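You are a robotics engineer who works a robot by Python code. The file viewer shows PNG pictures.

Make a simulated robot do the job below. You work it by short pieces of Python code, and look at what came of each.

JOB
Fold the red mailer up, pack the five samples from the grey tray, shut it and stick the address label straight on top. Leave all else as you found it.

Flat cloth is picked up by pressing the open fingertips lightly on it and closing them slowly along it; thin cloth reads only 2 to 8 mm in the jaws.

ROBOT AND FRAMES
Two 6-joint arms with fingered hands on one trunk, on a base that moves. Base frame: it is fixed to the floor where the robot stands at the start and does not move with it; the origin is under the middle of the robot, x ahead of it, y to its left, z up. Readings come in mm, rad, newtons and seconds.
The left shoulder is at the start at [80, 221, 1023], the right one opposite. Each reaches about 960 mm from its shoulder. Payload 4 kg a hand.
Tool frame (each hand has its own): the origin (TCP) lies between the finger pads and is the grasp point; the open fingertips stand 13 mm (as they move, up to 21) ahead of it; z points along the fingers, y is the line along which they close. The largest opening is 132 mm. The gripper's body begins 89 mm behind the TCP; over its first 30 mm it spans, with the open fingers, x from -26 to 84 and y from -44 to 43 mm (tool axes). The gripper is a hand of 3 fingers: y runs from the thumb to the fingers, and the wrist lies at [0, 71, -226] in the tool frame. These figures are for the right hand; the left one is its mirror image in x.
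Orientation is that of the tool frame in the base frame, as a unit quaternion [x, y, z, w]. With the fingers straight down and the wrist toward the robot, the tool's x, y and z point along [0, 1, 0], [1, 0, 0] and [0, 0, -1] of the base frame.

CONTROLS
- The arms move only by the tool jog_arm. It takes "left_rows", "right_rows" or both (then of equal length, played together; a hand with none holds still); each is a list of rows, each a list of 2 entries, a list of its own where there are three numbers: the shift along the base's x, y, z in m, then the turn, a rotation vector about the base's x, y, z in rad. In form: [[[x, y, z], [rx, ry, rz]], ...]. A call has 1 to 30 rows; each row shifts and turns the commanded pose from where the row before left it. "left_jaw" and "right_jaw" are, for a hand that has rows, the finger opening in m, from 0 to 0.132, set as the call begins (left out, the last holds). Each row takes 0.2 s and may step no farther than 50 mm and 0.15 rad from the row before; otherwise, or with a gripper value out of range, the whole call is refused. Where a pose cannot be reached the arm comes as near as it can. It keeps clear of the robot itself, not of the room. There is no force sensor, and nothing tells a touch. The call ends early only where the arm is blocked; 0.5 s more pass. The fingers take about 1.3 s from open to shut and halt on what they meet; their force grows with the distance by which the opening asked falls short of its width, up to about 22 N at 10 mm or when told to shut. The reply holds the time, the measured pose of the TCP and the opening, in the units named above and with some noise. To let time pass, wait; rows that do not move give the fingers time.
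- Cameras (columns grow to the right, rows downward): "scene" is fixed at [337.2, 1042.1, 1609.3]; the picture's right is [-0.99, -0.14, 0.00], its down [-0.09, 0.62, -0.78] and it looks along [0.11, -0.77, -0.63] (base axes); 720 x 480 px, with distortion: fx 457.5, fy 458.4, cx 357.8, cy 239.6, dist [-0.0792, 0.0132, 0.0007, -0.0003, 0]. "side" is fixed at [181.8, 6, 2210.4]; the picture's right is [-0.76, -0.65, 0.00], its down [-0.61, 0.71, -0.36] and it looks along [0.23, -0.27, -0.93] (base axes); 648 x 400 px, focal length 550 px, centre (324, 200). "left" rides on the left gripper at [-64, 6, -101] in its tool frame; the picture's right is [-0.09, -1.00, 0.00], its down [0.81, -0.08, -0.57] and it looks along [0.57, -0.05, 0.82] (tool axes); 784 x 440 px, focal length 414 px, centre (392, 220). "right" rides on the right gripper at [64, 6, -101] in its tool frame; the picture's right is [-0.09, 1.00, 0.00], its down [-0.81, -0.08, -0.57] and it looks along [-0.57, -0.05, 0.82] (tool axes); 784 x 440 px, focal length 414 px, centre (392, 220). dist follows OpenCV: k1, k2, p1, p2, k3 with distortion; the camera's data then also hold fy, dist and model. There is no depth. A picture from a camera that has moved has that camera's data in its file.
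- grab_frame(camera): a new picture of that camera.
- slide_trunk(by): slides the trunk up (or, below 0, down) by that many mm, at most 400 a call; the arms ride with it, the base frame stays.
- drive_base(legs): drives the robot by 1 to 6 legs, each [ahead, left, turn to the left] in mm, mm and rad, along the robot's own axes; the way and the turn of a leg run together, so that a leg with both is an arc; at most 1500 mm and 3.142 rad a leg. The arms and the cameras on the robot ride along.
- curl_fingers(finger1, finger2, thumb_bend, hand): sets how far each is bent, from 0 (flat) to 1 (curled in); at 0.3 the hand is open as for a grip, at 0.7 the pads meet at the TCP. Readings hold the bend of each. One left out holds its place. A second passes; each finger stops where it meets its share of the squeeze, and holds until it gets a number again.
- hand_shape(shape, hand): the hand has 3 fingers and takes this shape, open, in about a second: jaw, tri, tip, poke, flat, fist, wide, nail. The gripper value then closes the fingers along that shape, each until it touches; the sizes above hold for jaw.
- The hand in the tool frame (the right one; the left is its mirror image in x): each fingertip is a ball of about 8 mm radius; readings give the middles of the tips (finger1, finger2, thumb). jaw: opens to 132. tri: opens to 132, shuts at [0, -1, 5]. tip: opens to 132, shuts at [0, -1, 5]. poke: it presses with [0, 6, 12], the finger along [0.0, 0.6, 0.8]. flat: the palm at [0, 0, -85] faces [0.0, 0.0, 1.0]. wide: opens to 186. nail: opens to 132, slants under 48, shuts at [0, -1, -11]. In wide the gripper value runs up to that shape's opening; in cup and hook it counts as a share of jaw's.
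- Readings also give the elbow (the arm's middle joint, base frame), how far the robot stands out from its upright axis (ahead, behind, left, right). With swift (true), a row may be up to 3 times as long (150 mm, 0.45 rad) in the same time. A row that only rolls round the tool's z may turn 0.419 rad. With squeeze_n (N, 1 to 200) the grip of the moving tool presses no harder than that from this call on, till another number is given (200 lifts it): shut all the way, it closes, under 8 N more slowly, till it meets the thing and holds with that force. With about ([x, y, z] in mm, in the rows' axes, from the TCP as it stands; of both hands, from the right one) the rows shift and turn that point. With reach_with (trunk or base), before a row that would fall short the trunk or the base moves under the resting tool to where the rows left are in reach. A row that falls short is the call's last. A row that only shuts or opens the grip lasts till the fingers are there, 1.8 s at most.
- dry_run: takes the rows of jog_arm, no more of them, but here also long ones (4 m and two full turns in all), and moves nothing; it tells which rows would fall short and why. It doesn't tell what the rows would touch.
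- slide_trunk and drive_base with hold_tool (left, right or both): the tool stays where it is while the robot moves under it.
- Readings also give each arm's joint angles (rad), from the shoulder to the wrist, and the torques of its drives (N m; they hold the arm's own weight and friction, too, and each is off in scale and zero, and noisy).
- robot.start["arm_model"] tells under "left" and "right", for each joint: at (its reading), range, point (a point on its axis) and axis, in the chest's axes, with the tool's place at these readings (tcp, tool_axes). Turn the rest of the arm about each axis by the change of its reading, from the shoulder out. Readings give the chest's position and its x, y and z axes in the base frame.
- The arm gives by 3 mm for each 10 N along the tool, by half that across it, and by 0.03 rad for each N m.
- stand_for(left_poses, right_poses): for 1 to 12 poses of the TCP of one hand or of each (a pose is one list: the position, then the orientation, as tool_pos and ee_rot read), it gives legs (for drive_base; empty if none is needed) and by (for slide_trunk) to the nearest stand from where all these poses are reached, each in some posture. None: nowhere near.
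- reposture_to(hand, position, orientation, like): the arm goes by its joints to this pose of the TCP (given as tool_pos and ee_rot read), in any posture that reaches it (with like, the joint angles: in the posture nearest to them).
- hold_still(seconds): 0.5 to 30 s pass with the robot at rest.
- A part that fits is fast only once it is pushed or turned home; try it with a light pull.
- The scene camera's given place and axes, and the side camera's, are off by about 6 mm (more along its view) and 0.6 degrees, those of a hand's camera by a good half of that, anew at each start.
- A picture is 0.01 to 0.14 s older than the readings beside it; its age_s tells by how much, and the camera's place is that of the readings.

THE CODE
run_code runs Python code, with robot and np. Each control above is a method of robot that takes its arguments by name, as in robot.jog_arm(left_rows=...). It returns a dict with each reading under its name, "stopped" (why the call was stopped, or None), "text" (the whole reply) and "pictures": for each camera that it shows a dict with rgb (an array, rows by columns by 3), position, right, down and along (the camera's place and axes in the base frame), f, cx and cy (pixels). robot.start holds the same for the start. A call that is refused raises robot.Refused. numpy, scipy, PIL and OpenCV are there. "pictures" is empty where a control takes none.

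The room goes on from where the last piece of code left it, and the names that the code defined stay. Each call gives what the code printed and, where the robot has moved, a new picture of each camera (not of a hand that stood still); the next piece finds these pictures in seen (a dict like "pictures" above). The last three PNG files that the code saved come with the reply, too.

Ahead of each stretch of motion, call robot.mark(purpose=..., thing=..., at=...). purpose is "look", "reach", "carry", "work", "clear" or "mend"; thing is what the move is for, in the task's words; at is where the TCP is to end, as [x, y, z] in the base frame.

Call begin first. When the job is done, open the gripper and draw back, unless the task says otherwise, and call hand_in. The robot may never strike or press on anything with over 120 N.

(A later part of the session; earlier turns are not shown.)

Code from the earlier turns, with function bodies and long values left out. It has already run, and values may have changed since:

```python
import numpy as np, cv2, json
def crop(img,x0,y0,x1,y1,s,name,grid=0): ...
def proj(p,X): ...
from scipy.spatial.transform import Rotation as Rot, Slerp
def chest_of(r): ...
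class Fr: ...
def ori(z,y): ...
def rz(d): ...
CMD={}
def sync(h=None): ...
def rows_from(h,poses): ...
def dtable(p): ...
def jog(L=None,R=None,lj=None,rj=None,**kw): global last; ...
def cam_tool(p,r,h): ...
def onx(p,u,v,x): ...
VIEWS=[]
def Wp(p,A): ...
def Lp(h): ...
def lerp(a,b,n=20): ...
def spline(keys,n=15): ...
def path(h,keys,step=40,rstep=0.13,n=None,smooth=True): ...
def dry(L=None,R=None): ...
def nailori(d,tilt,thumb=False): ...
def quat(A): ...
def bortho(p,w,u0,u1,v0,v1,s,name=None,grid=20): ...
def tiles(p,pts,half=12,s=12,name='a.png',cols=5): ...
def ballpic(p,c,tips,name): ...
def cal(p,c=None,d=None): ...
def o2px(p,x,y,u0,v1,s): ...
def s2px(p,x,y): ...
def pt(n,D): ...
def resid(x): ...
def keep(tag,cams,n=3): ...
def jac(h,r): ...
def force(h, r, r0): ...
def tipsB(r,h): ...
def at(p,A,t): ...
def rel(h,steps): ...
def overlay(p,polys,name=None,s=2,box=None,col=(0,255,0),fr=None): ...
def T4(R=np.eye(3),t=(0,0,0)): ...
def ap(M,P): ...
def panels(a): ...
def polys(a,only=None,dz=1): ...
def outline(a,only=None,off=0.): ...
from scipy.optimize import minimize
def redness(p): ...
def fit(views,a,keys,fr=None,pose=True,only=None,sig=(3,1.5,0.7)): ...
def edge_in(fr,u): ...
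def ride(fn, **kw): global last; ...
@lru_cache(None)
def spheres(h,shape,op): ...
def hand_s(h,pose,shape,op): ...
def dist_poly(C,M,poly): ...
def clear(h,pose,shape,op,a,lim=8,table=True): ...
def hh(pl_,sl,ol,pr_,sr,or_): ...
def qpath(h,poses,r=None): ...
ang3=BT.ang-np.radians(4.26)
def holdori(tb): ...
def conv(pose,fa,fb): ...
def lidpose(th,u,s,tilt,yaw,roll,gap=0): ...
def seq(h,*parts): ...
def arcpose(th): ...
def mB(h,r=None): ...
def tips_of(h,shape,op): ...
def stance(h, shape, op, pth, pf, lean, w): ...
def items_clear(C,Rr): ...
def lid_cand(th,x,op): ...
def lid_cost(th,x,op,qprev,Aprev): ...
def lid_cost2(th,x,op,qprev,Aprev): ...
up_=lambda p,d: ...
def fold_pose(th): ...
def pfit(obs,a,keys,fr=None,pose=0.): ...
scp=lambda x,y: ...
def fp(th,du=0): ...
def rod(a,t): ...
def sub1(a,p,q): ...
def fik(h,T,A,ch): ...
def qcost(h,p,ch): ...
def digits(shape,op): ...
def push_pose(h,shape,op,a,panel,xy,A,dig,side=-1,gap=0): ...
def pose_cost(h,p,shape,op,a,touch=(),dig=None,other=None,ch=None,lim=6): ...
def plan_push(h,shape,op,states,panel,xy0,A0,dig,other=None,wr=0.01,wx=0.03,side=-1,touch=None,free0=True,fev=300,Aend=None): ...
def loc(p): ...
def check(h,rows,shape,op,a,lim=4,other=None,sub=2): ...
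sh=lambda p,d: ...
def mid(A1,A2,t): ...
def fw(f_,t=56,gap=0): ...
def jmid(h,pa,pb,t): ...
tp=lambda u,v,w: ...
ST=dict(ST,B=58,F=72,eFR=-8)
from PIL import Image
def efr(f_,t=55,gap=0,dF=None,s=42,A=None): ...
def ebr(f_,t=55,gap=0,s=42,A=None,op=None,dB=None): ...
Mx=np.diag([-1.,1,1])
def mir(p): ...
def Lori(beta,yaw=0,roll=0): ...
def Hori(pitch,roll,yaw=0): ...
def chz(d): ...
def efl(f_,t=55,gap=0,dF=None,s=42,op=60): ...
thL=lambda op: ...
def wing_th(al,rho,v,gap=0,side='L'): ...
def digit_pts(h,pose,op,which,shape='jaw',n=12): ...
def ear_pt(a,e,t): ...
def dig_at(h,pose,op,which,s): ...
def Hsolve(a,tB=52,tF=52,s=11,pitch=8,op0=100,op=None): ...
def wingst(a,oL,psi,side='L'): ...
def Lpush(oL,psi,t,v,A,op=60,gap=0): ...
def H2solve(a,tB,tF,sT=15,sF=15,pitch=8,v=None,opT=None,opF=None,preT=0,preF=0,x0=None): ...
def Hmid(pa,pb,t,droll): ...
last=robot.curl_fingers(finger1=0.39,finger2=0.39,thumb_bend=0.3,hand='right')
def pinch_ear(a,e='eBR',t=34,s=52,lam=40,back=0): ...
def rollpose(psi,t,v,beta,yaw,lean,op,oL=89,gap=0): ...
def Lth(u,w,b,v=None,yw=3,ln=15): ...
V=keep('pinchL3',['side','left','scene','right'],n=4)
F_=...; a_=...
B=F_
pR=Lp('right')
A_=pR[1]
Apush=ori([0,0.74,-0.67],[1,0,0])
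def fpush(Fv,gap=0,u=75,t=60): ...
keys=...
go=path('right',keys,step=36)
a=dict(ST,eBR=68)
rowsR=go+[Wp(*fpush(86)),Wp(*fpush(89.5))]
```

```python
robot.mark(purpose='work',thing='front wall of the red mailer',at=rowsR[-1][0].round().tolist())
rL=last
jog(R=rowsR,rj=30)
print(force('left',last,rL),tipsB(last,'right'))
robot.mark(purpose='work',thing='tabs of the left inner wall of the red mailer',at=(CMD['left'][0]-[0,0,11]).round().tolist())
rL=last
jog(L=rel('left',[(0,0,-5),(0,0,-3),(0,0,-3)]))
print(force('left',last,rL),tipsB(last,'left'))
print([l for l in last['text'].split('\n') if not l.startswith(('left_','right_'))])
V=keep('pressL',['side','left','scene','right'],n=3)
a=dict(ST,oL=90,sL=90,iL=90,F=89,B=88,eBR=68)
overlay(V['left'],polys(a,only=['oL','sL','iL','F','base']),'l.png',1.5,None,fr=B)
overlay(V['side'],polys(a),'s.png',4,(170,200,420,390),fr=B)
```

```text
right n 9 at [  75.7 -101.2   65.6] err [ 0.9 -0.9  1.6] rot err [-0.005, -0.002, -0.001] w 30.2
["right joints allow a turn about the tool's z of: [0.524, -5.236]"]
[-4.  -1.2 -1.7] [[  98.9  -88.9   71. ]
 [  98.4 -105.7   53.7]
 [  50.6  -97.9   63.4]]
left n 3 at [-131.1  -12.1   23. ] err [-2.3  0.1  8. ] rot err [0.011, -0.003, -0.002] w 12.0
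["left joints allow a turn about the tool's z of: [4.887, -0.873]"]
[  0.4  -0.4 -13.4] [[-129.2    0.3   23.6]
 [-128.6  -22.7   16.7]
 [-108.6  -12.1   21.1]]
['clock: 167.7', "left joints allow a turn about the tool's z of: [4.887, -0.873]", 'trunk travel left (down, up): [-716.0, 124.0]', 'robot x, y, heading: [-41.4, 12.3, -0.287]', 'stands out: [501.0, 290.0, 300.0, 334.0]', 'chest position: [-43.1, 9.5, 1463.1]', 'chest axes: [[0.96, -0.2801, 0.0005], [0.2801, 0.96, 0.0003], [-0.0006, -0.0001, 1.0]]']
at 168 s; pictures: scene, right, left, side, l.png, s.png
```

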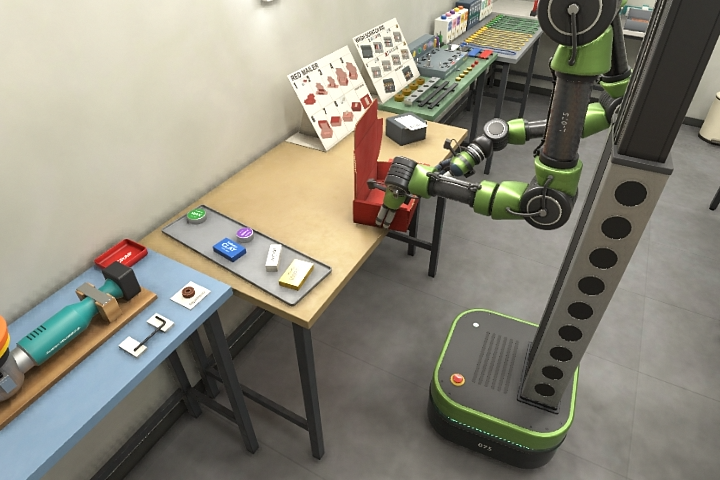

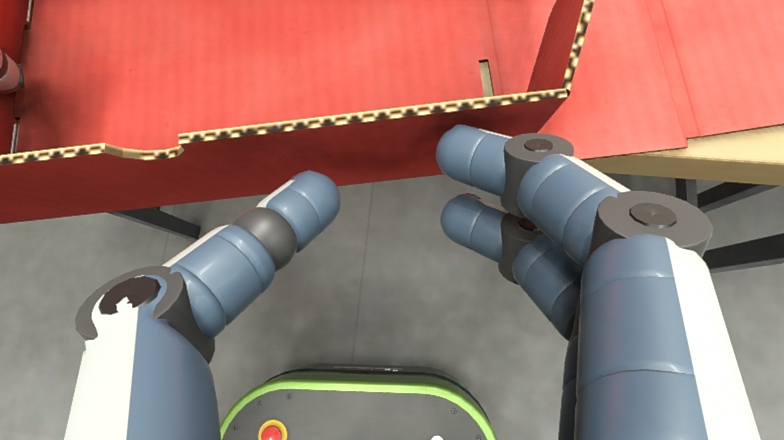

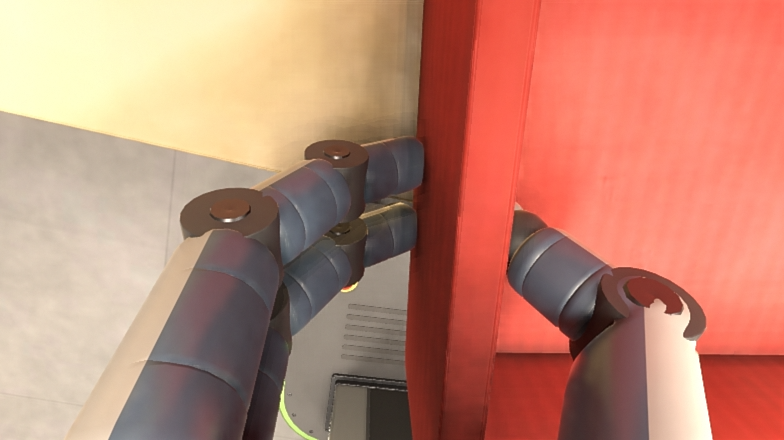

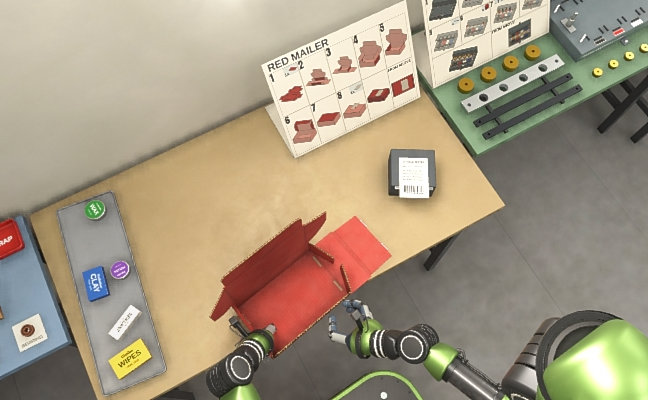

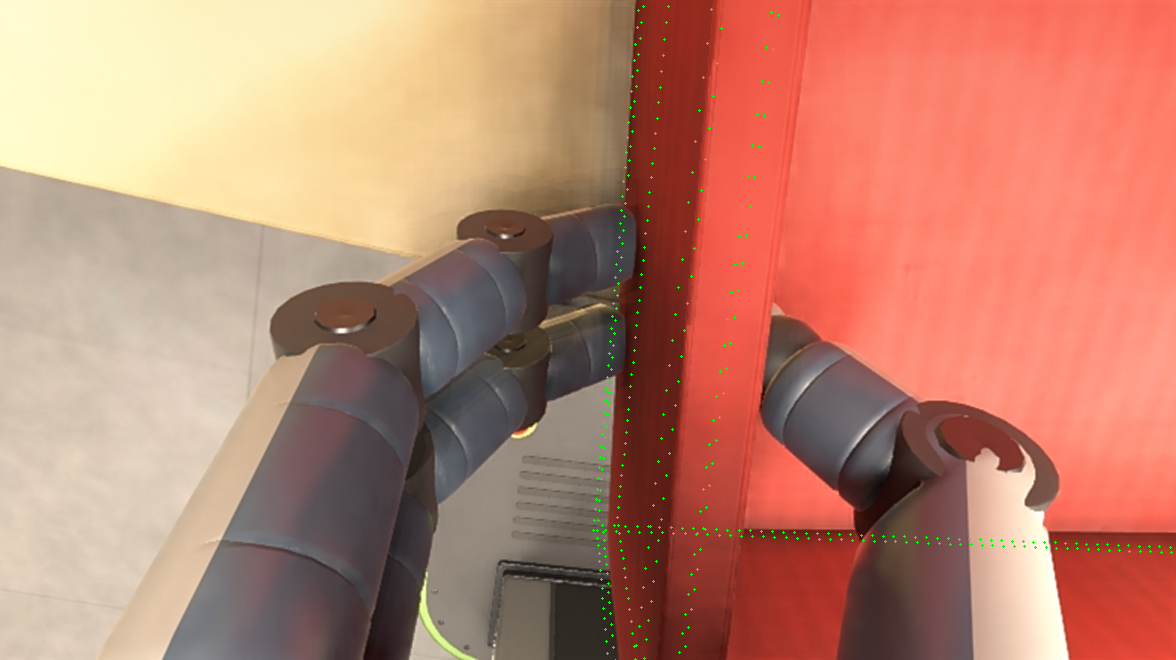

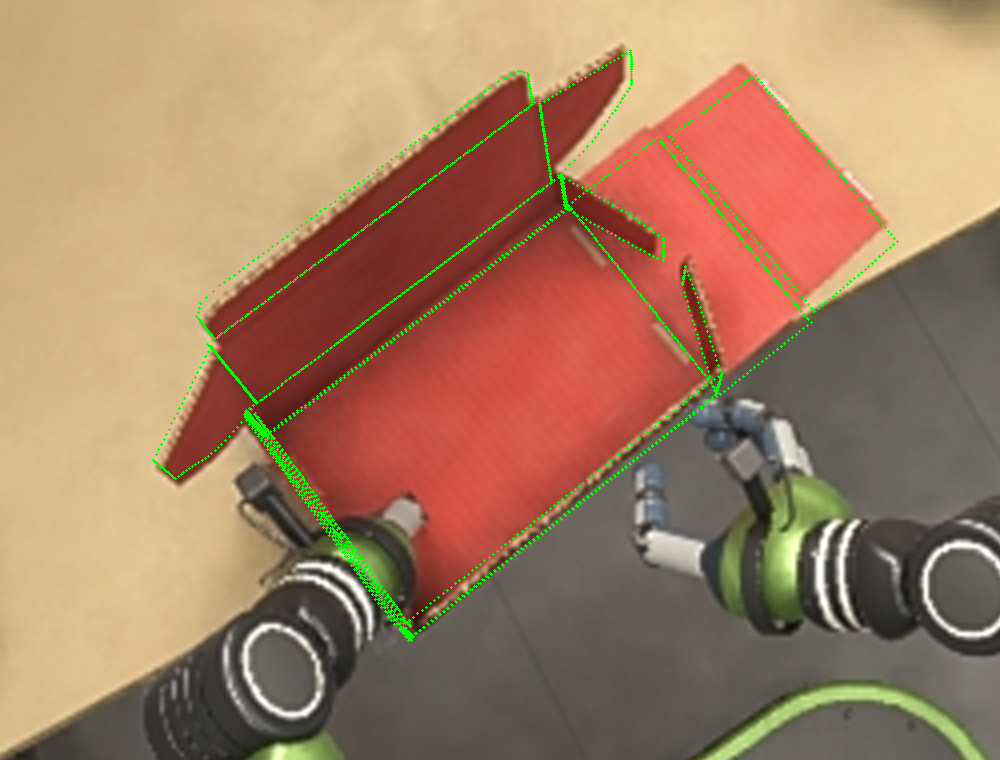

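```python
crop(V['right']['rgb'].astype(np.uint8),0,0,130,180,6,'r.png',grid=20)
a=dict(ST,oL=90,sL=75,iL=105,F=85,B=90,eBR=68)
F_,a_=fit([V['side'],V['scene']],a,['B'],fr=Fr(B.W([0,4,0]),B.ang+np.radians(2)),pose=True,only=['oR','iR','lid','tuck','dR','dL'])
obs=[(V['right'],'F',(-121.3,75),(568,92)),(V['right'],'oR',(80,75.7),(686,146)),(V['right'],'F',(15,75),(104,147)),(V['right'],'F',(-15,75),(181,137))]
F2,a2=pfit(obs[:2],a_,['F'],fr=F_,pose=1)
overlay(V['right'],polys(a2),'r2.png',1.5,None,fr=F2)
overlay(V['left'],polys(a2,only=['oL','sL','iL','F','base']),'l.png',1.5,None,fr=F2)
```

```text
fit [1.7 0.3] yaw -0.1 {'B': np.float64(90.2)} -200.3
pfit [ 0.2 -0.3 -0.1] {'F': 84.7} [-0.   0.  -0.2 -0.3]
at 168 s; pictures: r.png, r2.png, l.png
```

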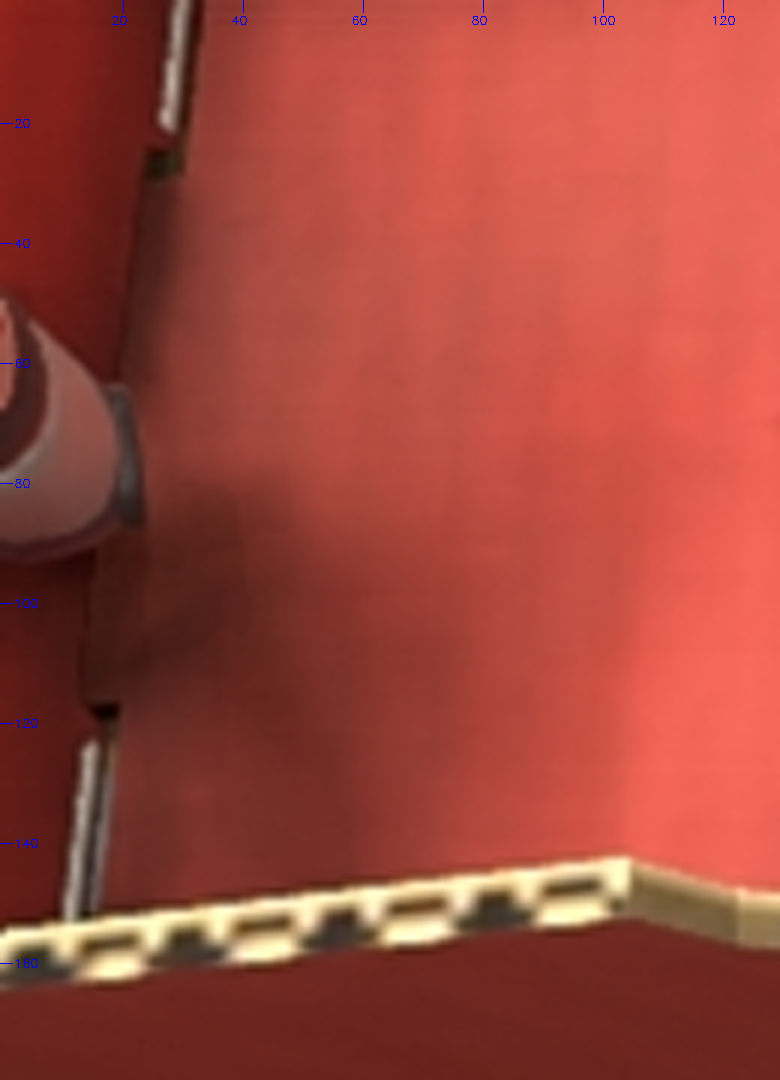

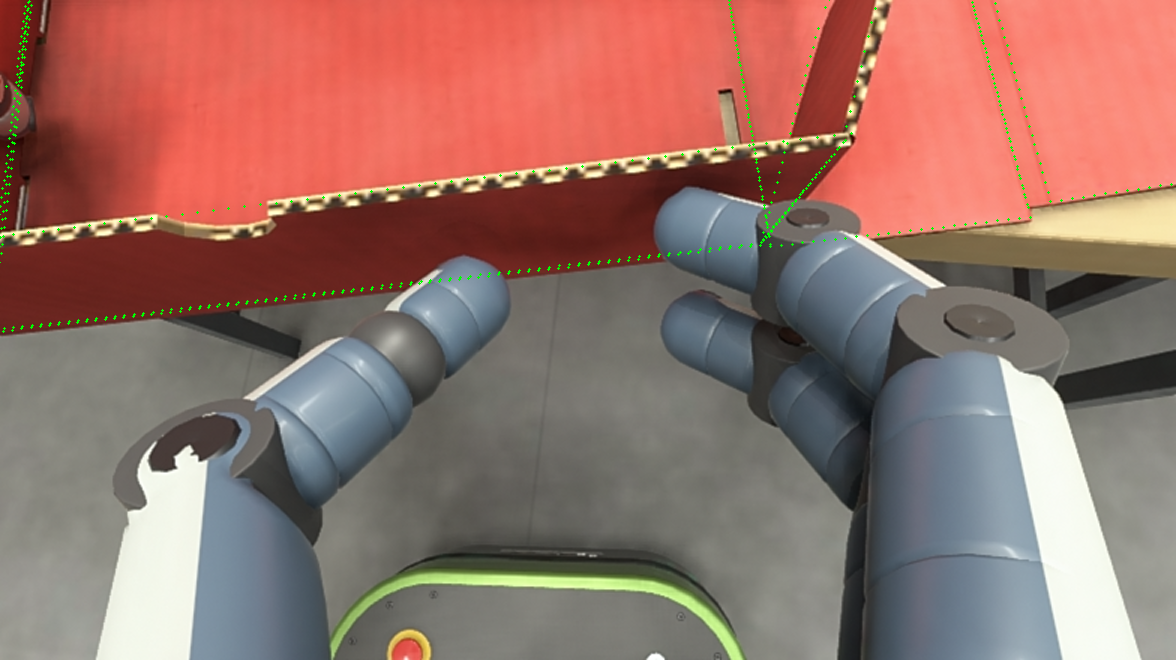

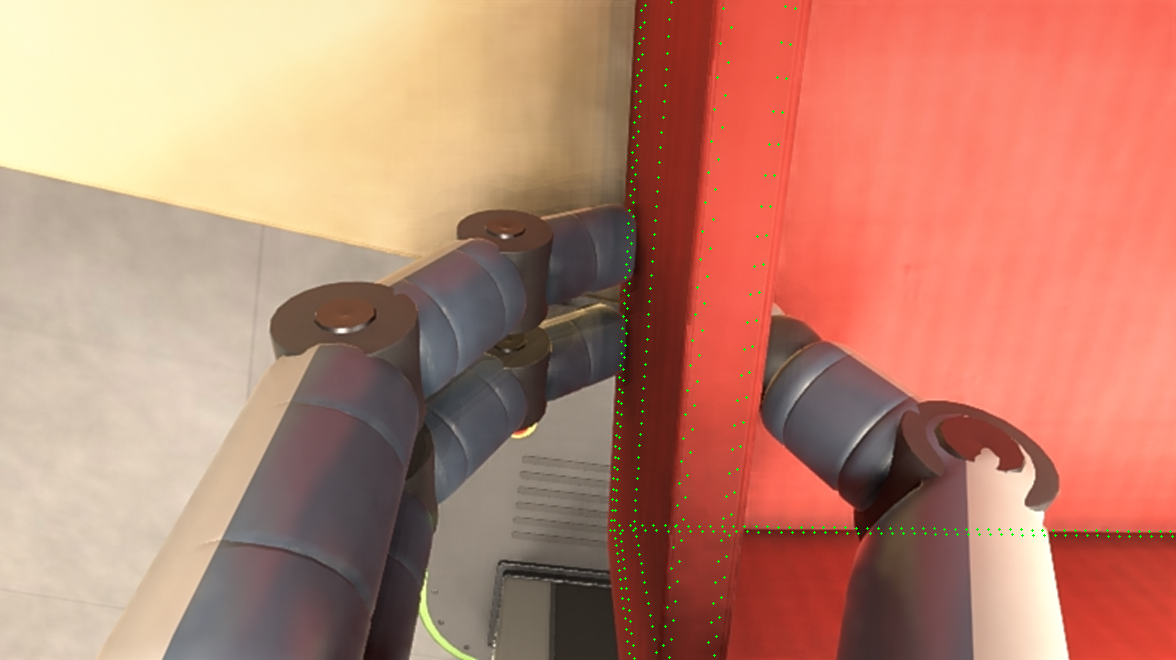

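```python
B=F2; ST.update(a2); ST['eBR']=62
r_before=V['right']['rgb'].copy()
robot.mark(purpose='work',thing='tabs of the left inner wall of the red mailer',at=(CMD['left'][0]-[0,0,7]).round().tolist())
jog(L=rel('left',[(0,0,-4),(0,0,-3)]))
print(force('left',last,rL),tipsB(last,'left'))
print([l for l in last['text'].split('\n') if not l.startswith(('left_','right_'))])
V=keep('pressL2',['left','right'],n=4)
im=np.hstack([r_before[:180,:60],V['right']['rgb'][:180,:60]]).astype(np.uint8)
crop(im,0,0,120,180,6,'r.png',grid=20)
overlay(V['left'],polys(ST,only=['oL','sL','iL','F','base'],dz=-1.1),'l.png',1.5,None,fr=B)
```

```text
left n 2 at [-132.9  -11.9   20.6] err [-1.8  0.3 12.6] rot err [0.017, -0.009, 0.001] w 13.2
["left joints allow a turn about the tool's z of: [4.887, -0.873]"]
[  4.4   3.3 -28.3] [[-130.7    0.5   21.3]
 [-130.8  -22.1   15.2]
 [-110.4  -12.4   18.8]]
['clock: 168.5', "left joints allow a turn about the tool's z of: [4.887, -0.873]", 'trunk travel left (down, up): [-716.0, 124.0]', 'robot x, y, heading: [-41.4, 12.3, -0.287]', 'stands out: [501.0, 290.0, 301.0, 334.0]', 'chest position: [-45.3, 9.3, 1463.6]', 'chest axes: [[0.96, -0.2799, 0.0019], [0.2799, 0.96, 0.0], [-0.0018, 0.0005, 1.0]]']
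at 168 s; pictures: scene, side, r.png, l.png
```

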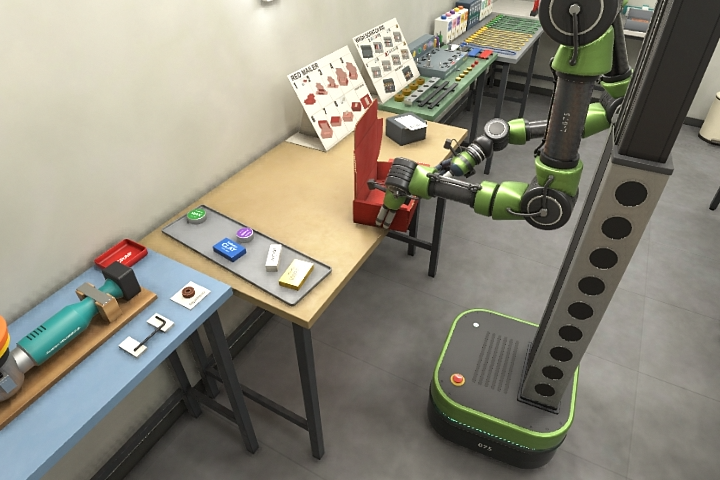

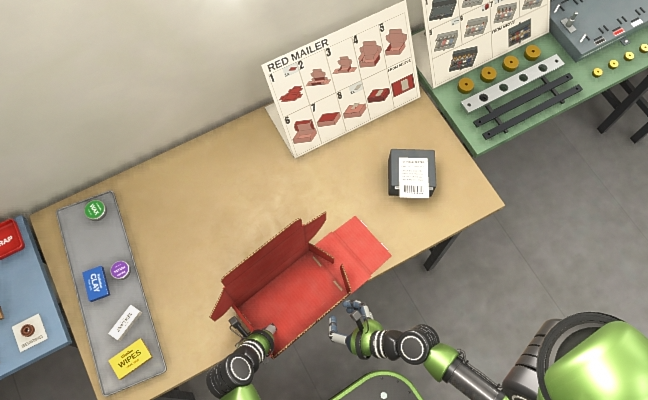

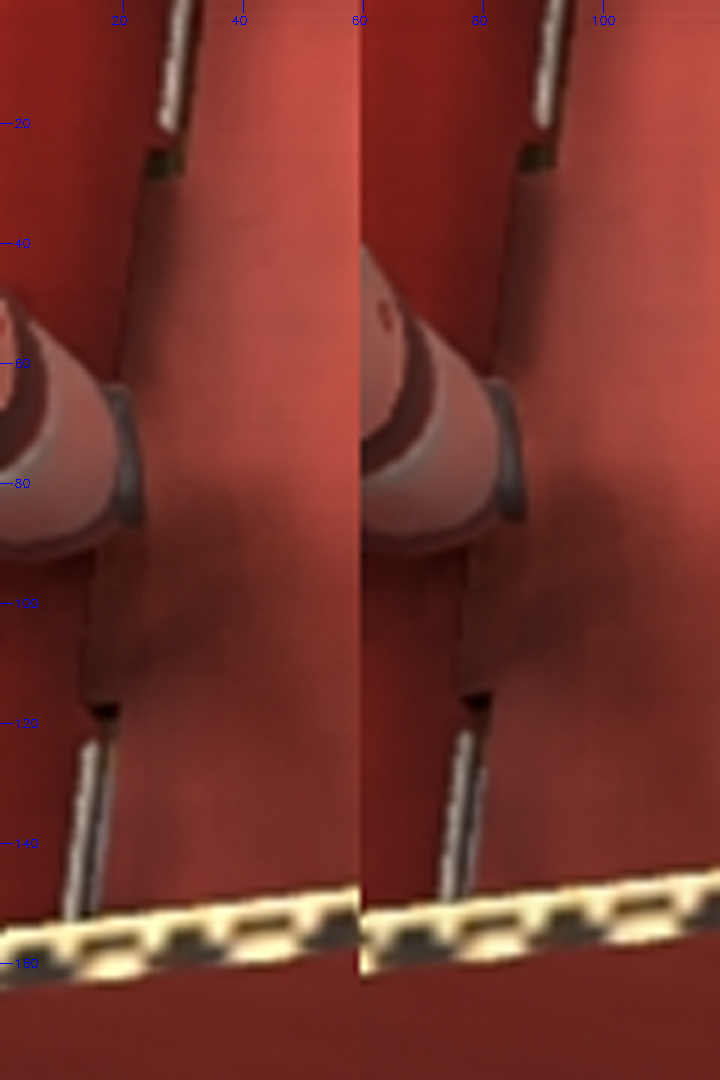

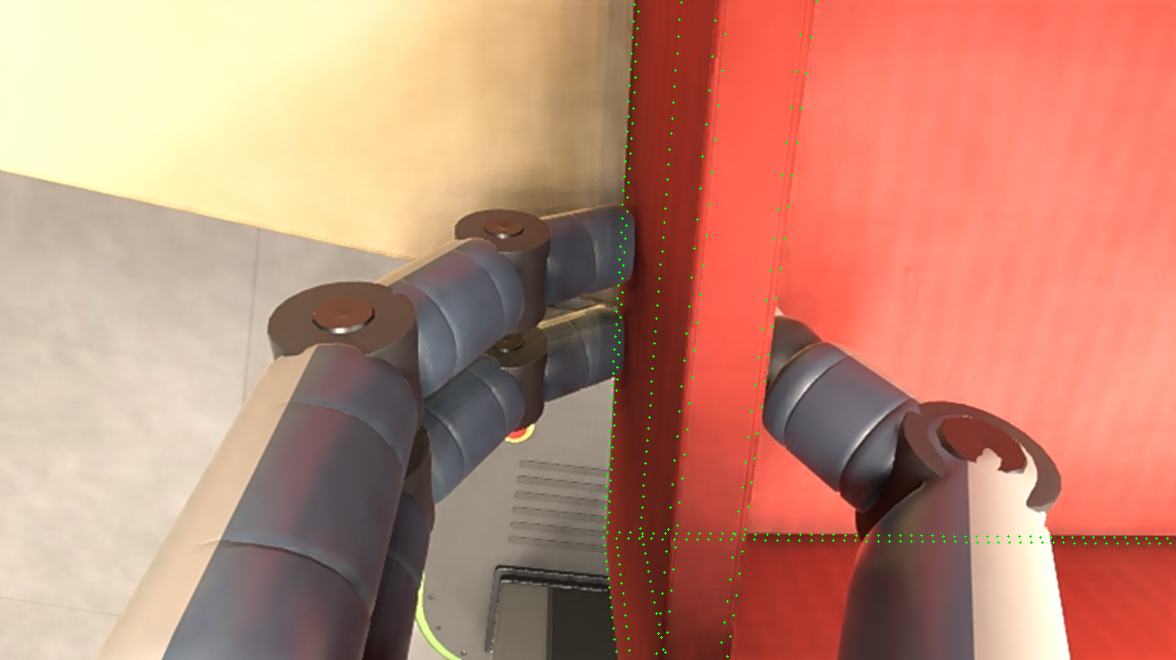

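```python
V=keep('tabs',['right'],n=10); p=V['right']
o=bortho(p,2.2,-135,-100,-50,45,12,'o.png',grid=0) if False else None
from scipy.ndimage import map_coordinates
def samp(p,X):
    q=proj(p,X); return np.stack([map_coordinates(p['rgb'][...,c].astype(float),q[:,::-1].T,order=3,mode='nearest') for c in range(3)],1)
us=np.arange(-135,-103,0.125); vs=np.arange(50,-50,-0.125)
U,Vv=np.meshgrid(us,vs); im=samp(p,B.W(np.c_[U.ravel(),Vv.ravel(),np.full(U.size,2.2)])).reshape(*U.shape,3)
im=np.clip(im*1.7,0,255).astype(np.uint8); im=np.ascontiguousarray(im)
for u in range(-130,-104,5): X=int((u+135)*8); cv2.line(im,(X,0),(X,10),(0,255,0),1); cv2.putText(im,str(u),(X-15,22),0,0.35,(0,255,0),1)
for v in range(-40,50,10): Y=int((50-v)*8); cv2.putText(im,str(v),(228,Y+4),0,0.35,(0,255,0),1)
# the same tab seen close up earlier, in its own plane
pv=[cal(x) for x in VIEWS if x['tag']=='roll52b'][0]
crop(pv['rgb'].astype(np.uint8),600,0,720,130,6,'t.png',grid=20)
Image.fromarray(im).save('o.png')
print(B.L(p['position']).round(1))
```

```text
[  74.2 -142.7  183.2]
at 168 s; pictures: t.png, o.png
```

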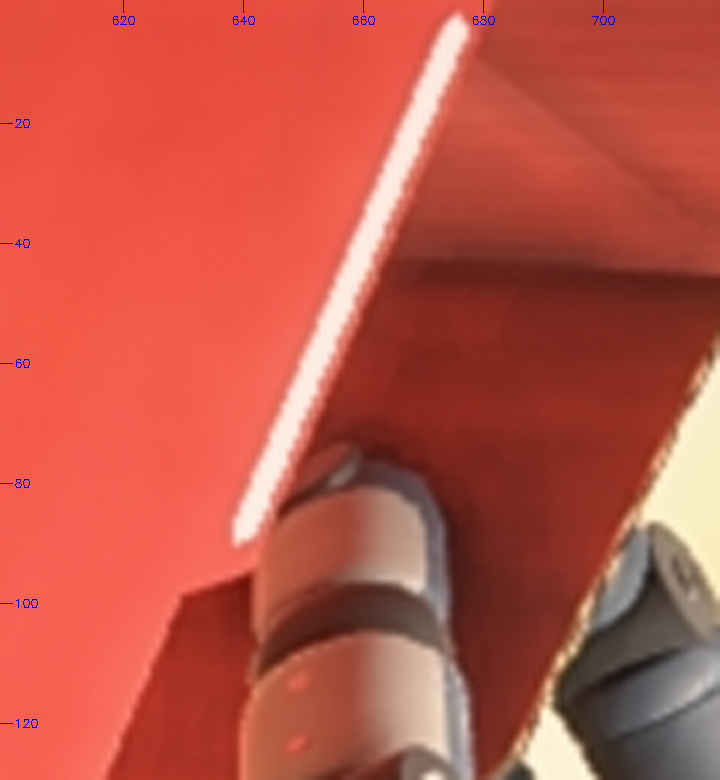

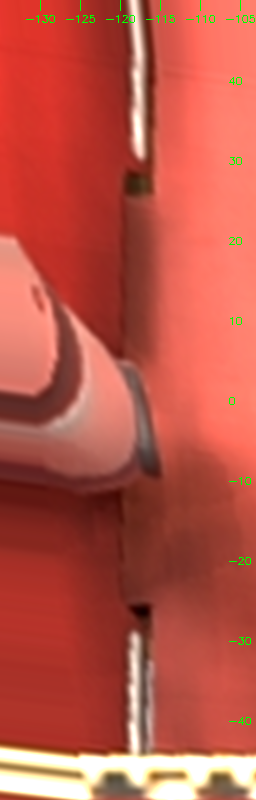

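```python
pl=mB('left'); C1,R1,N1=hand_s('left',pl,'jaw',13)
dg=np.array([n[:2] in('f1','f2','th') for n in N1]); zt=(C1-pl[0])@pl[1][:,2]
C1=C1.copy(); C1[dg]+=np.outer(np.clip((zt[dg]+95)/100,0,1)*-12,pl[1][:,1])
aP=dict(ST,sL=80,iL=100,eFR=66,eBR=62)
ch=chest_of(last)
def evalp(x,dig,op,full=False):
    A=rz(x[0])@Mx@Lori(x[1],0,0)@Mx@rz(x[2]); f1,f2,th=tips_of('right','jaw',op)
    t=th if dig=='th' else (f1 if (A@f1)[2]<(A@f2)[2] else f2)
    p=at([-118.5,x[3],86.5],A,t); C,Rr,N=hand_s('right',p,'jaw',op)
    D=(np.linalg.norm(C[:,None]-C1[None],axis=2)-Rr[:,None]-R1[None]).min()
    cl=clear('right',p,'jaw',op,aP,lim=12); oth={k:v for k,v in cl.items() if not(k[:2] in(('th',) if dig=='th' else('f1','f2')) and k[2] in 'dT' and k[4:6] in('sL','iL','oL','eB','eF'))}
    cq,q=qcost('right',p,ch)
    c=cq+max(0,22-D)**2+sum((12-v)**2 for v in oth.values())+0.01*np.degrees(np.linalg.norm(Rot.from_matrix(A@Lp('right')[1].T).as_rotvec()))**2*0.3+max(0,40-x[1])**2*0.05+max(0,x[3]-55)**2
    return (p,D,oth,q,t) if full else c
best=[]
for dig,op in (('f',30),('f',60),('th',40),('th',70)):
    rs=[minimize(evalp,[y0,b0,r_,40],args=(dig,op),method='Nelder-Mead',options=dict(maxfev=250,initial_simplex=np.array([y0,b0,r_,40])+np.vstack([np.zeros(4),np.diag([15,12,20,8])]))) for y0,b0,r_ in ((-35,35,0),(-35,45,-50),(-30,45,50))]
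    r_=min(rs,key=lambda r:r.fun); p,D,oth,q,t=evalp(r_.x,dig,op,True); best.append((r_.fun,dig,op,r_.x))
    print(dig,op,round(r_.fun),r_.x.round(),p[0].round(),'z',p[1][:,2].round(2),'y',p[1][:,1].round(2),round(D),oth,q.round())
```

```text
f 30 243 [-21.  24.  27.  37.] [-125.   39.  112.] z [-0.85  0.33 -0.41] y [ 0.18 -0.55 -0.81] 10 {'cam/lid+': 8, 'thm/dL+': 12, 'thd/dL+': 8, 'thT/dL+': 7, 'f2m/sL-': 10, 'f2m/iL-': 11} [-20.   2.  70. 125. -49.  77.]
f 60 149 [-42.  55. -29.  17.] [-145.   30.  113.] z [-0.43  0.39 -0.82] y [ 0.85 -0.12 -0.51] 11 {'cam/lid+': 9, 'cam/tuck+': 10, 'thd/dL+': 12} [-29.   2.  90.  65. -48.  92.]
th 40 57 [-34.  37.  -0.  55.] [-102.   44.   66.] z [-0.67  0.45 -0.6 ] y [ 0.5  -0.33 -0.8 ] 16 {'wrist/F+': 10, 'cam/lid+': 10, 'thT/dL+': 11, 'f2T/iL-': 11} [-19.   1.  70. 113. -49.  61.]
th 70 31 [-32.  41.   2.  56.] [-93.  38.  56.] z [-0.64  0.41 -0.66] y [ 0.53 -0.38 -0.75] 19 {'f1T/base+': 10, 'f2T/base+': 11, 'cam/lid+': 12, 'thT/dL+': 10, 'f1T/table': 12} [-18.   0.  72. 106. -47.  68.]
at 168 s; pictures: none, as the robot has not moved
```

```python
xp=np.array([-32,40,2,55.]); OPP=64
pP,D,oth,q,t=evalp(xp,'th',OPP,True); print(pP[0].round(),round(D),oth,q.round())
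pR=Lp('right')
keys=[(np.array([72,-118,112.]),mid(pR[1],pP[1],0.25)),(np.array([45,-70,145.]),mid(pR[1],pP[1],0.6)),(np.array([-10,-5,128.]),mid(pR[1],pP[1],0.95)),sh(pP,(32,-4,24)),up_(pP,9)]
go=path('right',keys,step=38)
check('right',go,'jaw',OPP,aP,lim=14,other=(C1,R1))
```

```text
[-94.  38.  58.] 18 {'cam/lid+': 11, 'thT/dL+': 11} [-18.   0.  72. 107. -48.  67.]
0 [  72. -116.   87.] [-10 -35 115  60 -47  52]    {'f1d/F-': 12, 'f1T/F-': 6, 'thT/F-': 12, 'f1T/eFR+': 11}
1 [  72. -118.  107.] [ -4 -35 118  63 -55  56]    {}
2 [  70. -114.  121.] [  0 -33 119  66 -62  61]    {}
3 [  62. -100.  134.] [  1 -30 119  69 -65  68]    {}
4 [ 51. -80. 143.] [  1 -26 117  72 -66  74]    {}
5 [ 39. -62. 145.] [  0 -22 114  76 -65  79]    {}
6 [ 24. -41. 141.] [ -1 -18 108  81 -63  82]    {}
7 [  5. -20. 134.] [ -3 -14 102  86 -61  84]    {}
8 [-15.  -0. 125.] [ -6 -10  95  91 -58  84]    {}
9 [-37.  20. 104.] [ -9  -6  88  95 -55  80]    {}
10 [-62.  34.  82.] [-13  -3  79 101 -52  75]  hh 33  {}
11 [-94.  38.  67.] [-18   0  74 105 -47  69]  hh 17  {'cam/lid+': 11, 'thd/dL+': 13, 'thT/dL+': 11, 'thT/oL+': 11, 'thd/sL-': 14, 'thT/sL-': 9, 'thT/iL+': 10}
at 168 s; pictures: none, as the robot has not moved
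```

```python
robot.mark(purpose='reach',thing='top of the left wall of the red mailer',at=go[-1][0].round().tolist())
jog(L=rel('left',[(0,0,4),(0,0,3)]),R=go,rj=OPP)
print(force('left',last,rL),tipsB(last,'right'))
V=keep('preTop',['right','side','left'],n=4)
overlay(V['right'],polys(aP,only=['oL','sL','iL','base','B'],dz=-1.1),'r.png',1.5,None,fr=B)
overlay(V['side'],polys(aP),'s.png',4,(170,200,420,390),fr=B)
```

```text
left n 12 at [-132.5  -13.5   21.8] err [-1.4 -1.4  6.8] rot err [0.006, -0.005, -0.002] w 13.3
right n 12 at [-94.6  37.2  66.6] err [-0.2 -1.  -0. ] rot err [0.003, -0.007, -0.0] w 63.4
["left joints allow a turn about the tool's z of: [4.887, -0.873]", "right joints allow a turn about the tool's z of: [0.873, -5.061]"]
[ -0.7   1.2 -13.6] [[ -69.6   34.4   32.1]
 [ -83.5   14.1   33.2]
 [-118.1   53.6   94.7]]
at 172 s; pictures: scene, right, side, r.png, s.png
```

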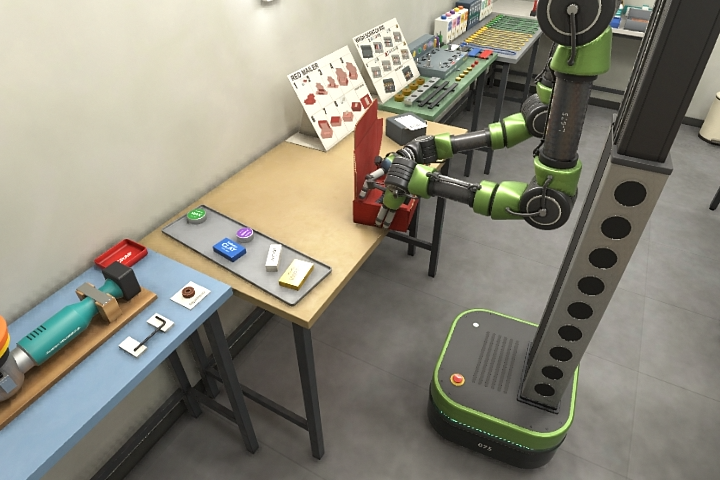

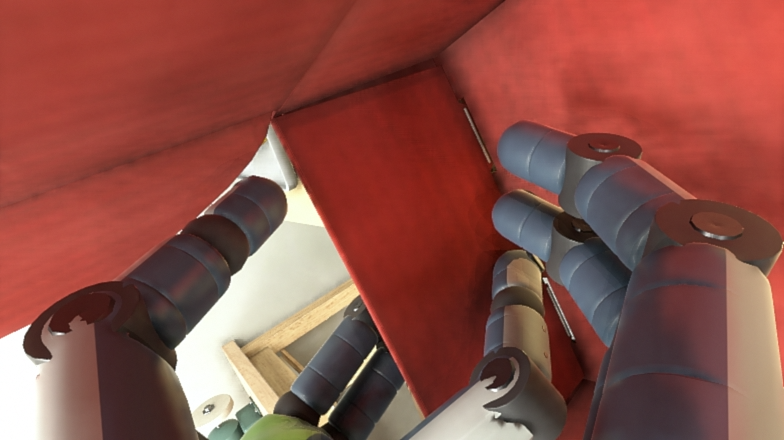

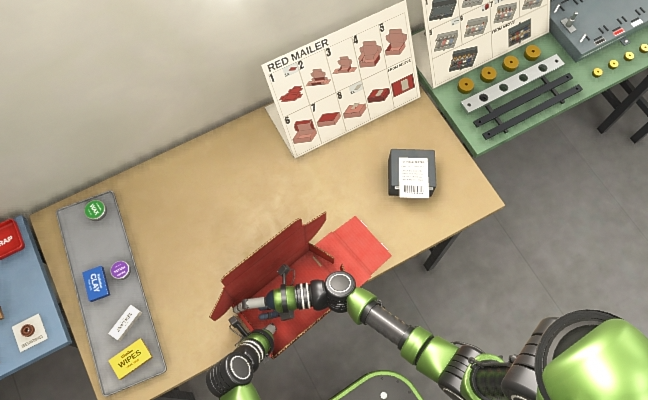

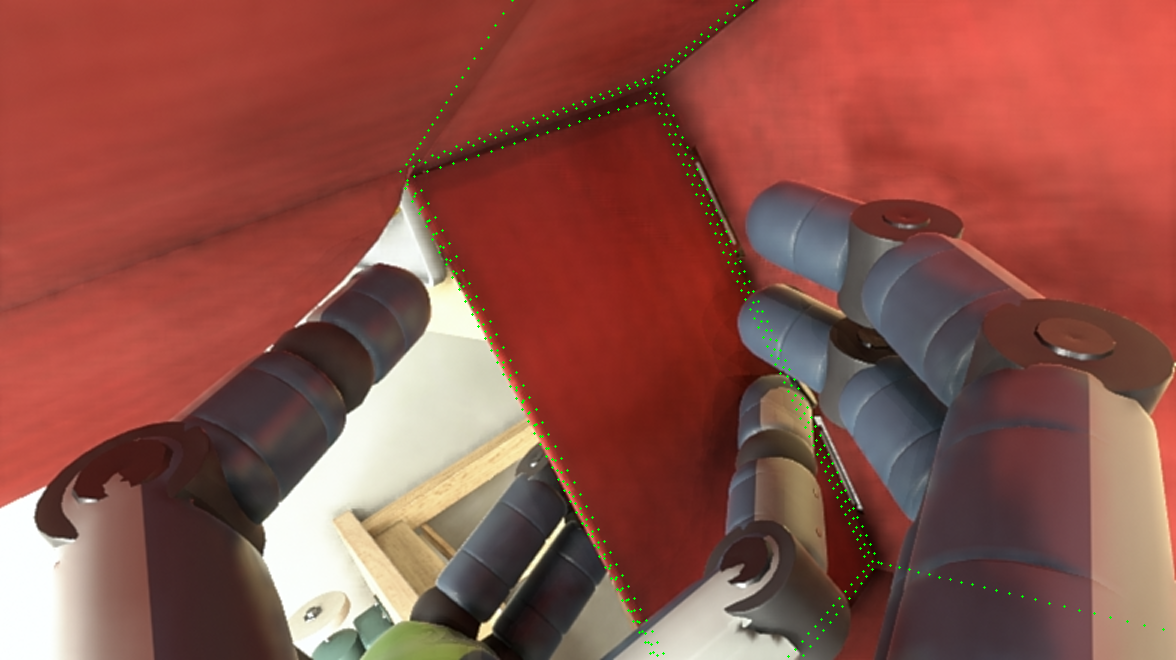

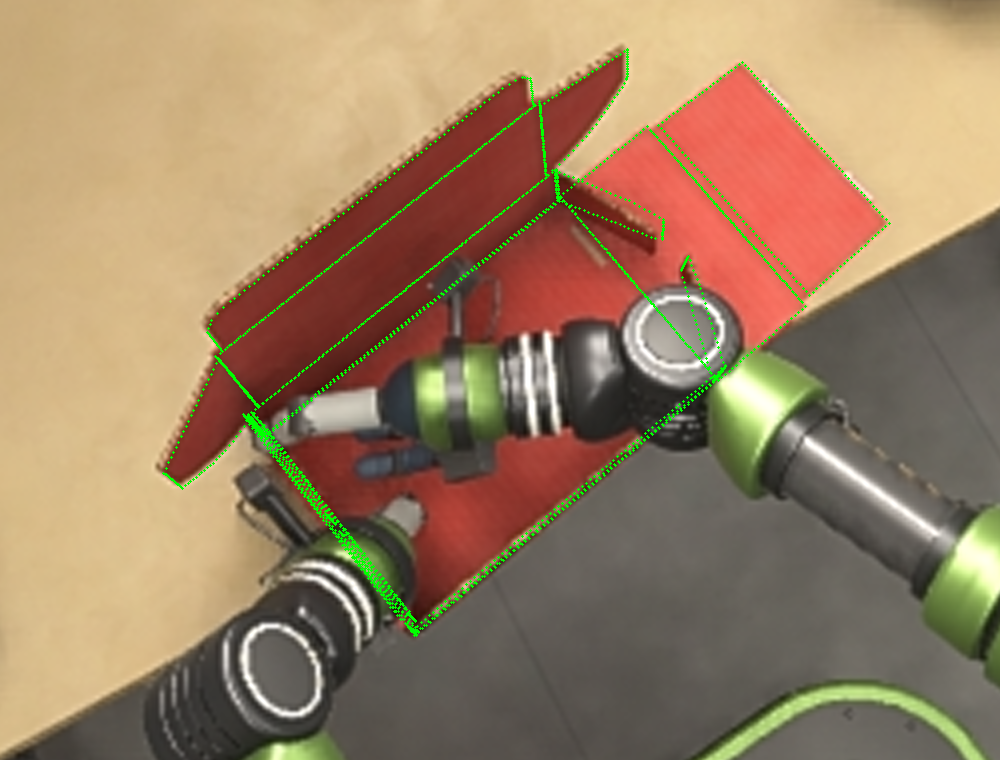

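```python
before=V['right']['rgb'].copy(); pb=V['right']
robot.mark(purpose='work',thing='tabs of the left inner wall of the red mailer',at=(CMD['right'][0]-[0,0,18]).round().tolist())
rR=last
jog(R=rel('right',[(-0.5,0,-9),(0,0,-5),(0,0,-4)]))
print(force('right',last,rR),tipsB(last,'right'))
print([l for l in last['text'].split('\n') if not l.startswith(('left_','right_'))])
V=keep('top1',['right'],n=6)
def tabview(p,name=None,sgn=-1):
    us=sgn*np.arange(132,104,-0.125); vs=np.arange(70,-70,-0.2)
    U,Vv=np.meshgrid(us,vs); im=samp(p,B.W(np.c_[U.ravel(),Vv.ravel(),np.full(U.size,2.2)])).reshape(*U.shape,3)
    return np.clip(im*1.8,0,255).astype(np.uint8)
Image.fromarray(np.hstack([tabview(pb),tabview(V['right'])])).save('o.png')
```

```text
right n 3 at [-93.9  37.9  53.4] err [ 1.  -0.4  4.8] rot err [0.01, 0.003, 0.002] w 67.2
["right joints allow a turn about the tool's z of: [0.873, -5.061]"]
[-1.3  2.2 -8.4] [[ -69.2   35.4   18.7]
 [ -83.    15.    19.7]
 [-119.6   55.1   84. ]]
['clock: 173.4', "right joints allow a turn about the tool's z of: [0.873, -5.061]", 'trunk travel left (down, up): [-716.0, 124.0]', 'robot x, y, heading: [-41.4, 12.2, -0.287]', 'stands out: [548.0, 290.0, 300.0, 312.0]', 'chest position: [-43.3, 9.3, 1463.1]', 'chest axes: [[0.9599, -0.2802, 0.0004], [0.2802, 0.9599, 0.0003], [-0.0005, -0.0002, 1.0]]']
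at 173 s; pictures: scene, right, side, o.png
```

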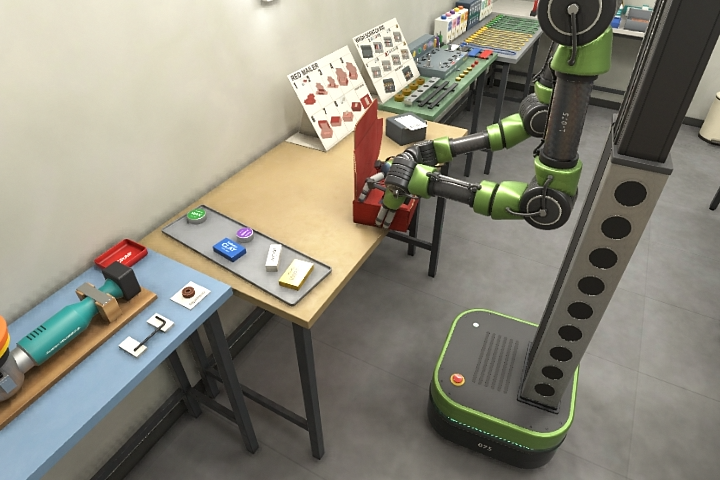

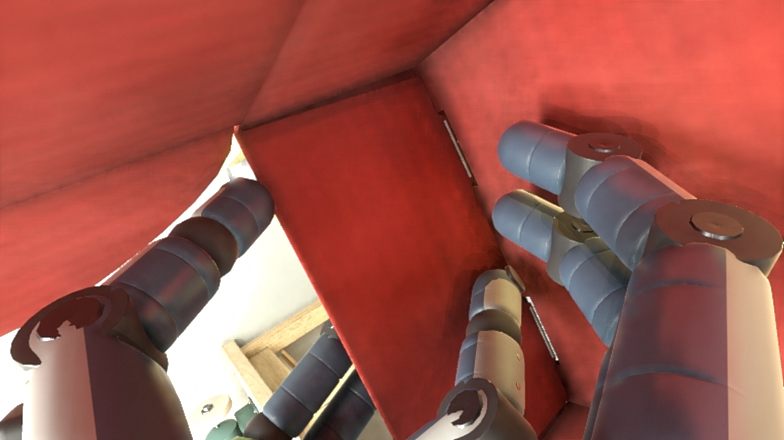

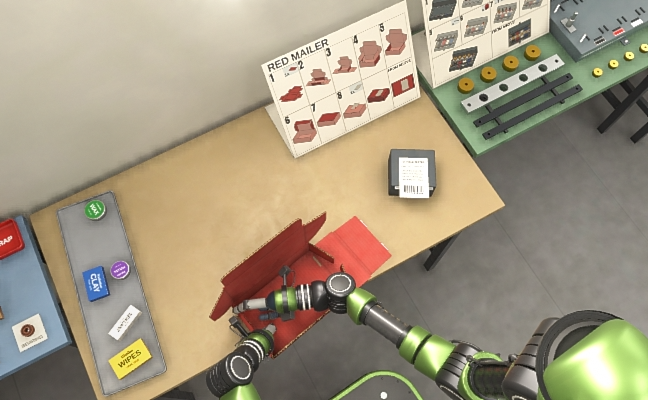

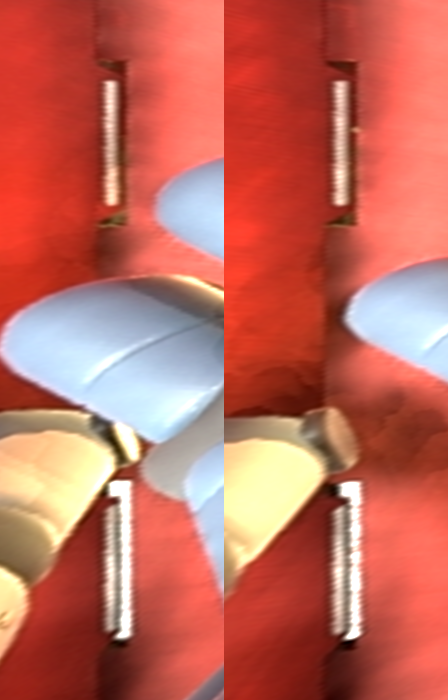

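```python
pl=Lp('left'); print(pl[0],mB('left')[0])
tgt=(np.array([-120.5,pl[0][1],24.]),pl[1])
robot.mark(purpose='work',thing='tabs of the left inner wall of the red mailer',at=Wp(*tgt)[0].round().tolist())
jog(R=rel('right',[(0,0,-4)]))
print(force('right',last,rR),tipsB(last,'right')[2])
jog(L=path('left',[tgt],n=2),lj=26)
print(force('right',last,rR),tipsB(last,'right')[2],tipsB(last,'left'))
print([l for l in last['text'].split('\n') if not l.startswith(('left_','right_'))])
pb=V['right']; V=keep('top2',['right','left'],n=6)
Image.fromarray(np.hstack([tabview(pb),tabview(V['right'])])).save('o.png')
```

```text
[-131.09  -12.12   15.  ] [-132.45  -13.5    21.79]
right n 1 at [-94.3  37.6  52.6] err [ 0.5 -0.7  8. ] rot err [0.02, 0.014, 0.002] w 67.6
["right joints allow a turn about the tool's z of: [0.873, -5.061]"]
[ -2.9   4.3 -15.9] [-120.2   55.7   85.7]
left n 2 at [-122.2  -12.9   23.5] err [-1.7 -0.8 -0.5] rot err [0.004, 0.001, -0.005] w 26.2
["left joints allow a turn about the tool's z of: [5.061, -0.873]"]
[ -0.6   0.7 -20. ] [-119.1   56.7   84.6] [[-142.6    1.5   22.6]
 [-143.9  -21.9   14.3]
 [-100.4  -12.8   19.4]]
['clock: 176.4', "left joints allow a turn about the tool's z of: [5.061, -0.873]", 'trunk travel left (down, up): [-716.0, 124.0]', 'robot x, y, heading: [-41.4, 12.2, -0.287]', 'stands out: [550.0, 290.0, 302.0, 311.0]', 'chest position: [-42.6, 9.0, 1463.2]', 'chest axes: [[0.96, -0.2801, 0.0001], [0.2801, 0.96, 0.0002], [-0.0001, -0.0002, 1.0]]']
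at 176 s; pictures: scene, left, side, o.png
```

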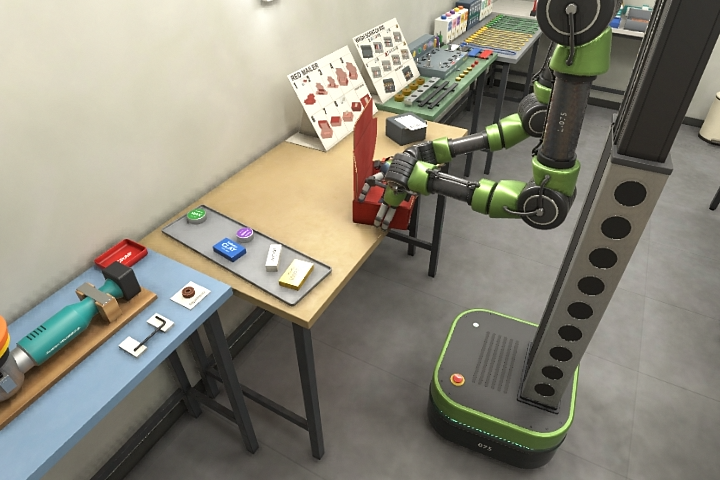

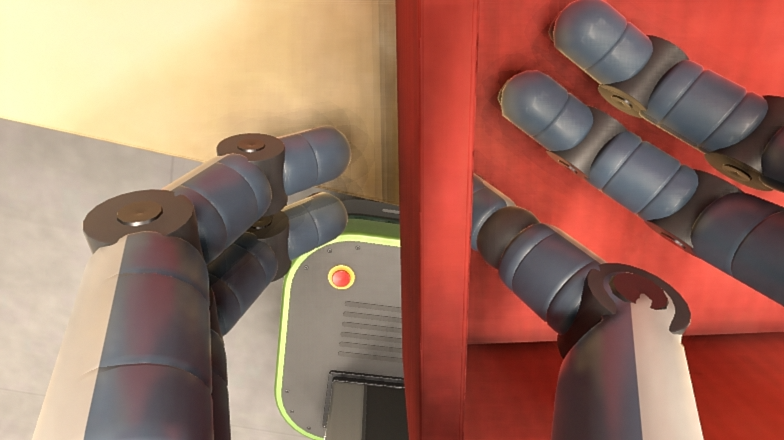

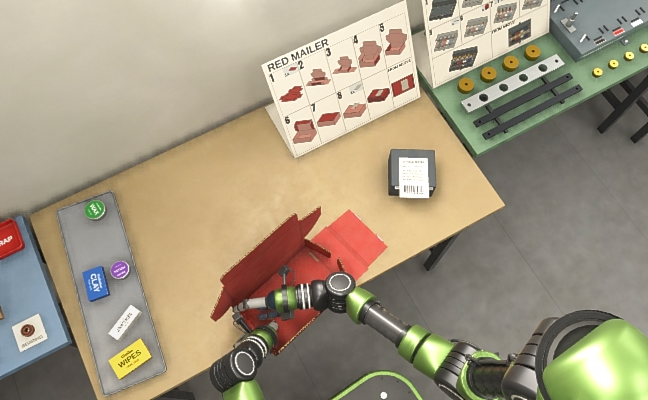

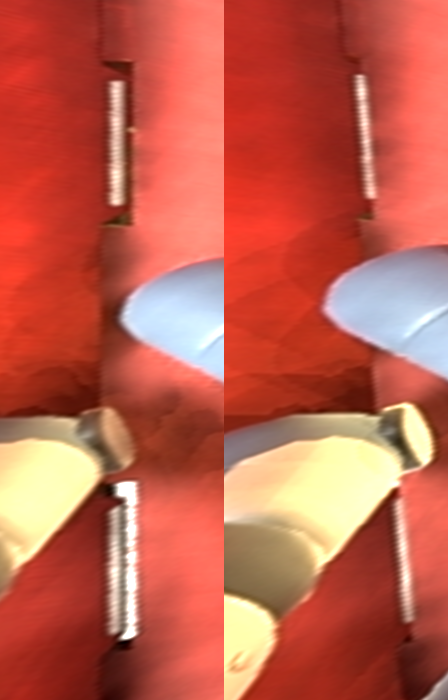

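```python
robot.mark(purpose='clear',thing='top of the left wall of the red mailer',at=(CMD['right'][0]+[0,0,22]).round().tolist())
jog(R=rel('right',[(0,0,10),(3,-1,12)]))
print([l for l in last['text'].split('\n') if not l.startswith(('left_','right_'))])
V=keep('top3',['right','left','side','scene'],n=5)
F_,a_=fit([V['side'],V['scene']],dict(ST,B=88),['B'],fr=Fr(B.W([6,9,0]),B.ang+np.radians(3.5)),pose=True,only=['oR','iR','lid','tuck','dR','dL'])
Bprev=B; B=F_; ST.update(a_); print(Bprev.L(B.o).round(1),np.degrees(B.ang-ang3))
Image.fromarray(tabview(V['right'])).save('o.png')
overlay(V['right'],polys(dict(ST,sL=90,iL=90),only=['oL','sL','iL','base','B'],dz=-1.1),'r.png',1.5,None,fr=B)
overlay(V['side'],polys(ST),'s.png',4,(170,200,420,390),fr=B)
```

```text
right n 2 at [-92.2  35.6  66.2] err [-0.3 -1.6 -0.4] rot err [-0.0, -0.002, 0.001] w 62.9
["right joints allow a turn about the tool's z of: [0.873, -5.061]"]
['clock: 178.4', "right joints allow a turn about the tool's z of: [0.873, -5.061]", 'trunk travel left (down, up): [-716.0, 124.0]', 'robot x, y, heading: [-41.4, 12.2, -0.287]', 'stands out: [548.0, 290.0, 303.0, 311.0]', 'chest position: [-41.3, 9.2, 1461.9]', 'chest axes: [[0.96, -0.2802, -0.0014], [0.2802, 0.96, -0.0001], [0.0014, -0.0003, 1.0]]']
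fit [-2.  -2.7] yaw -1.15 {'B': np.float64(90.3)} -184.4
[4.2 6.2 0. ] 13.446750736518243
at 178 s; pictures: scene, right, side, o.png, r.png, s.png
```

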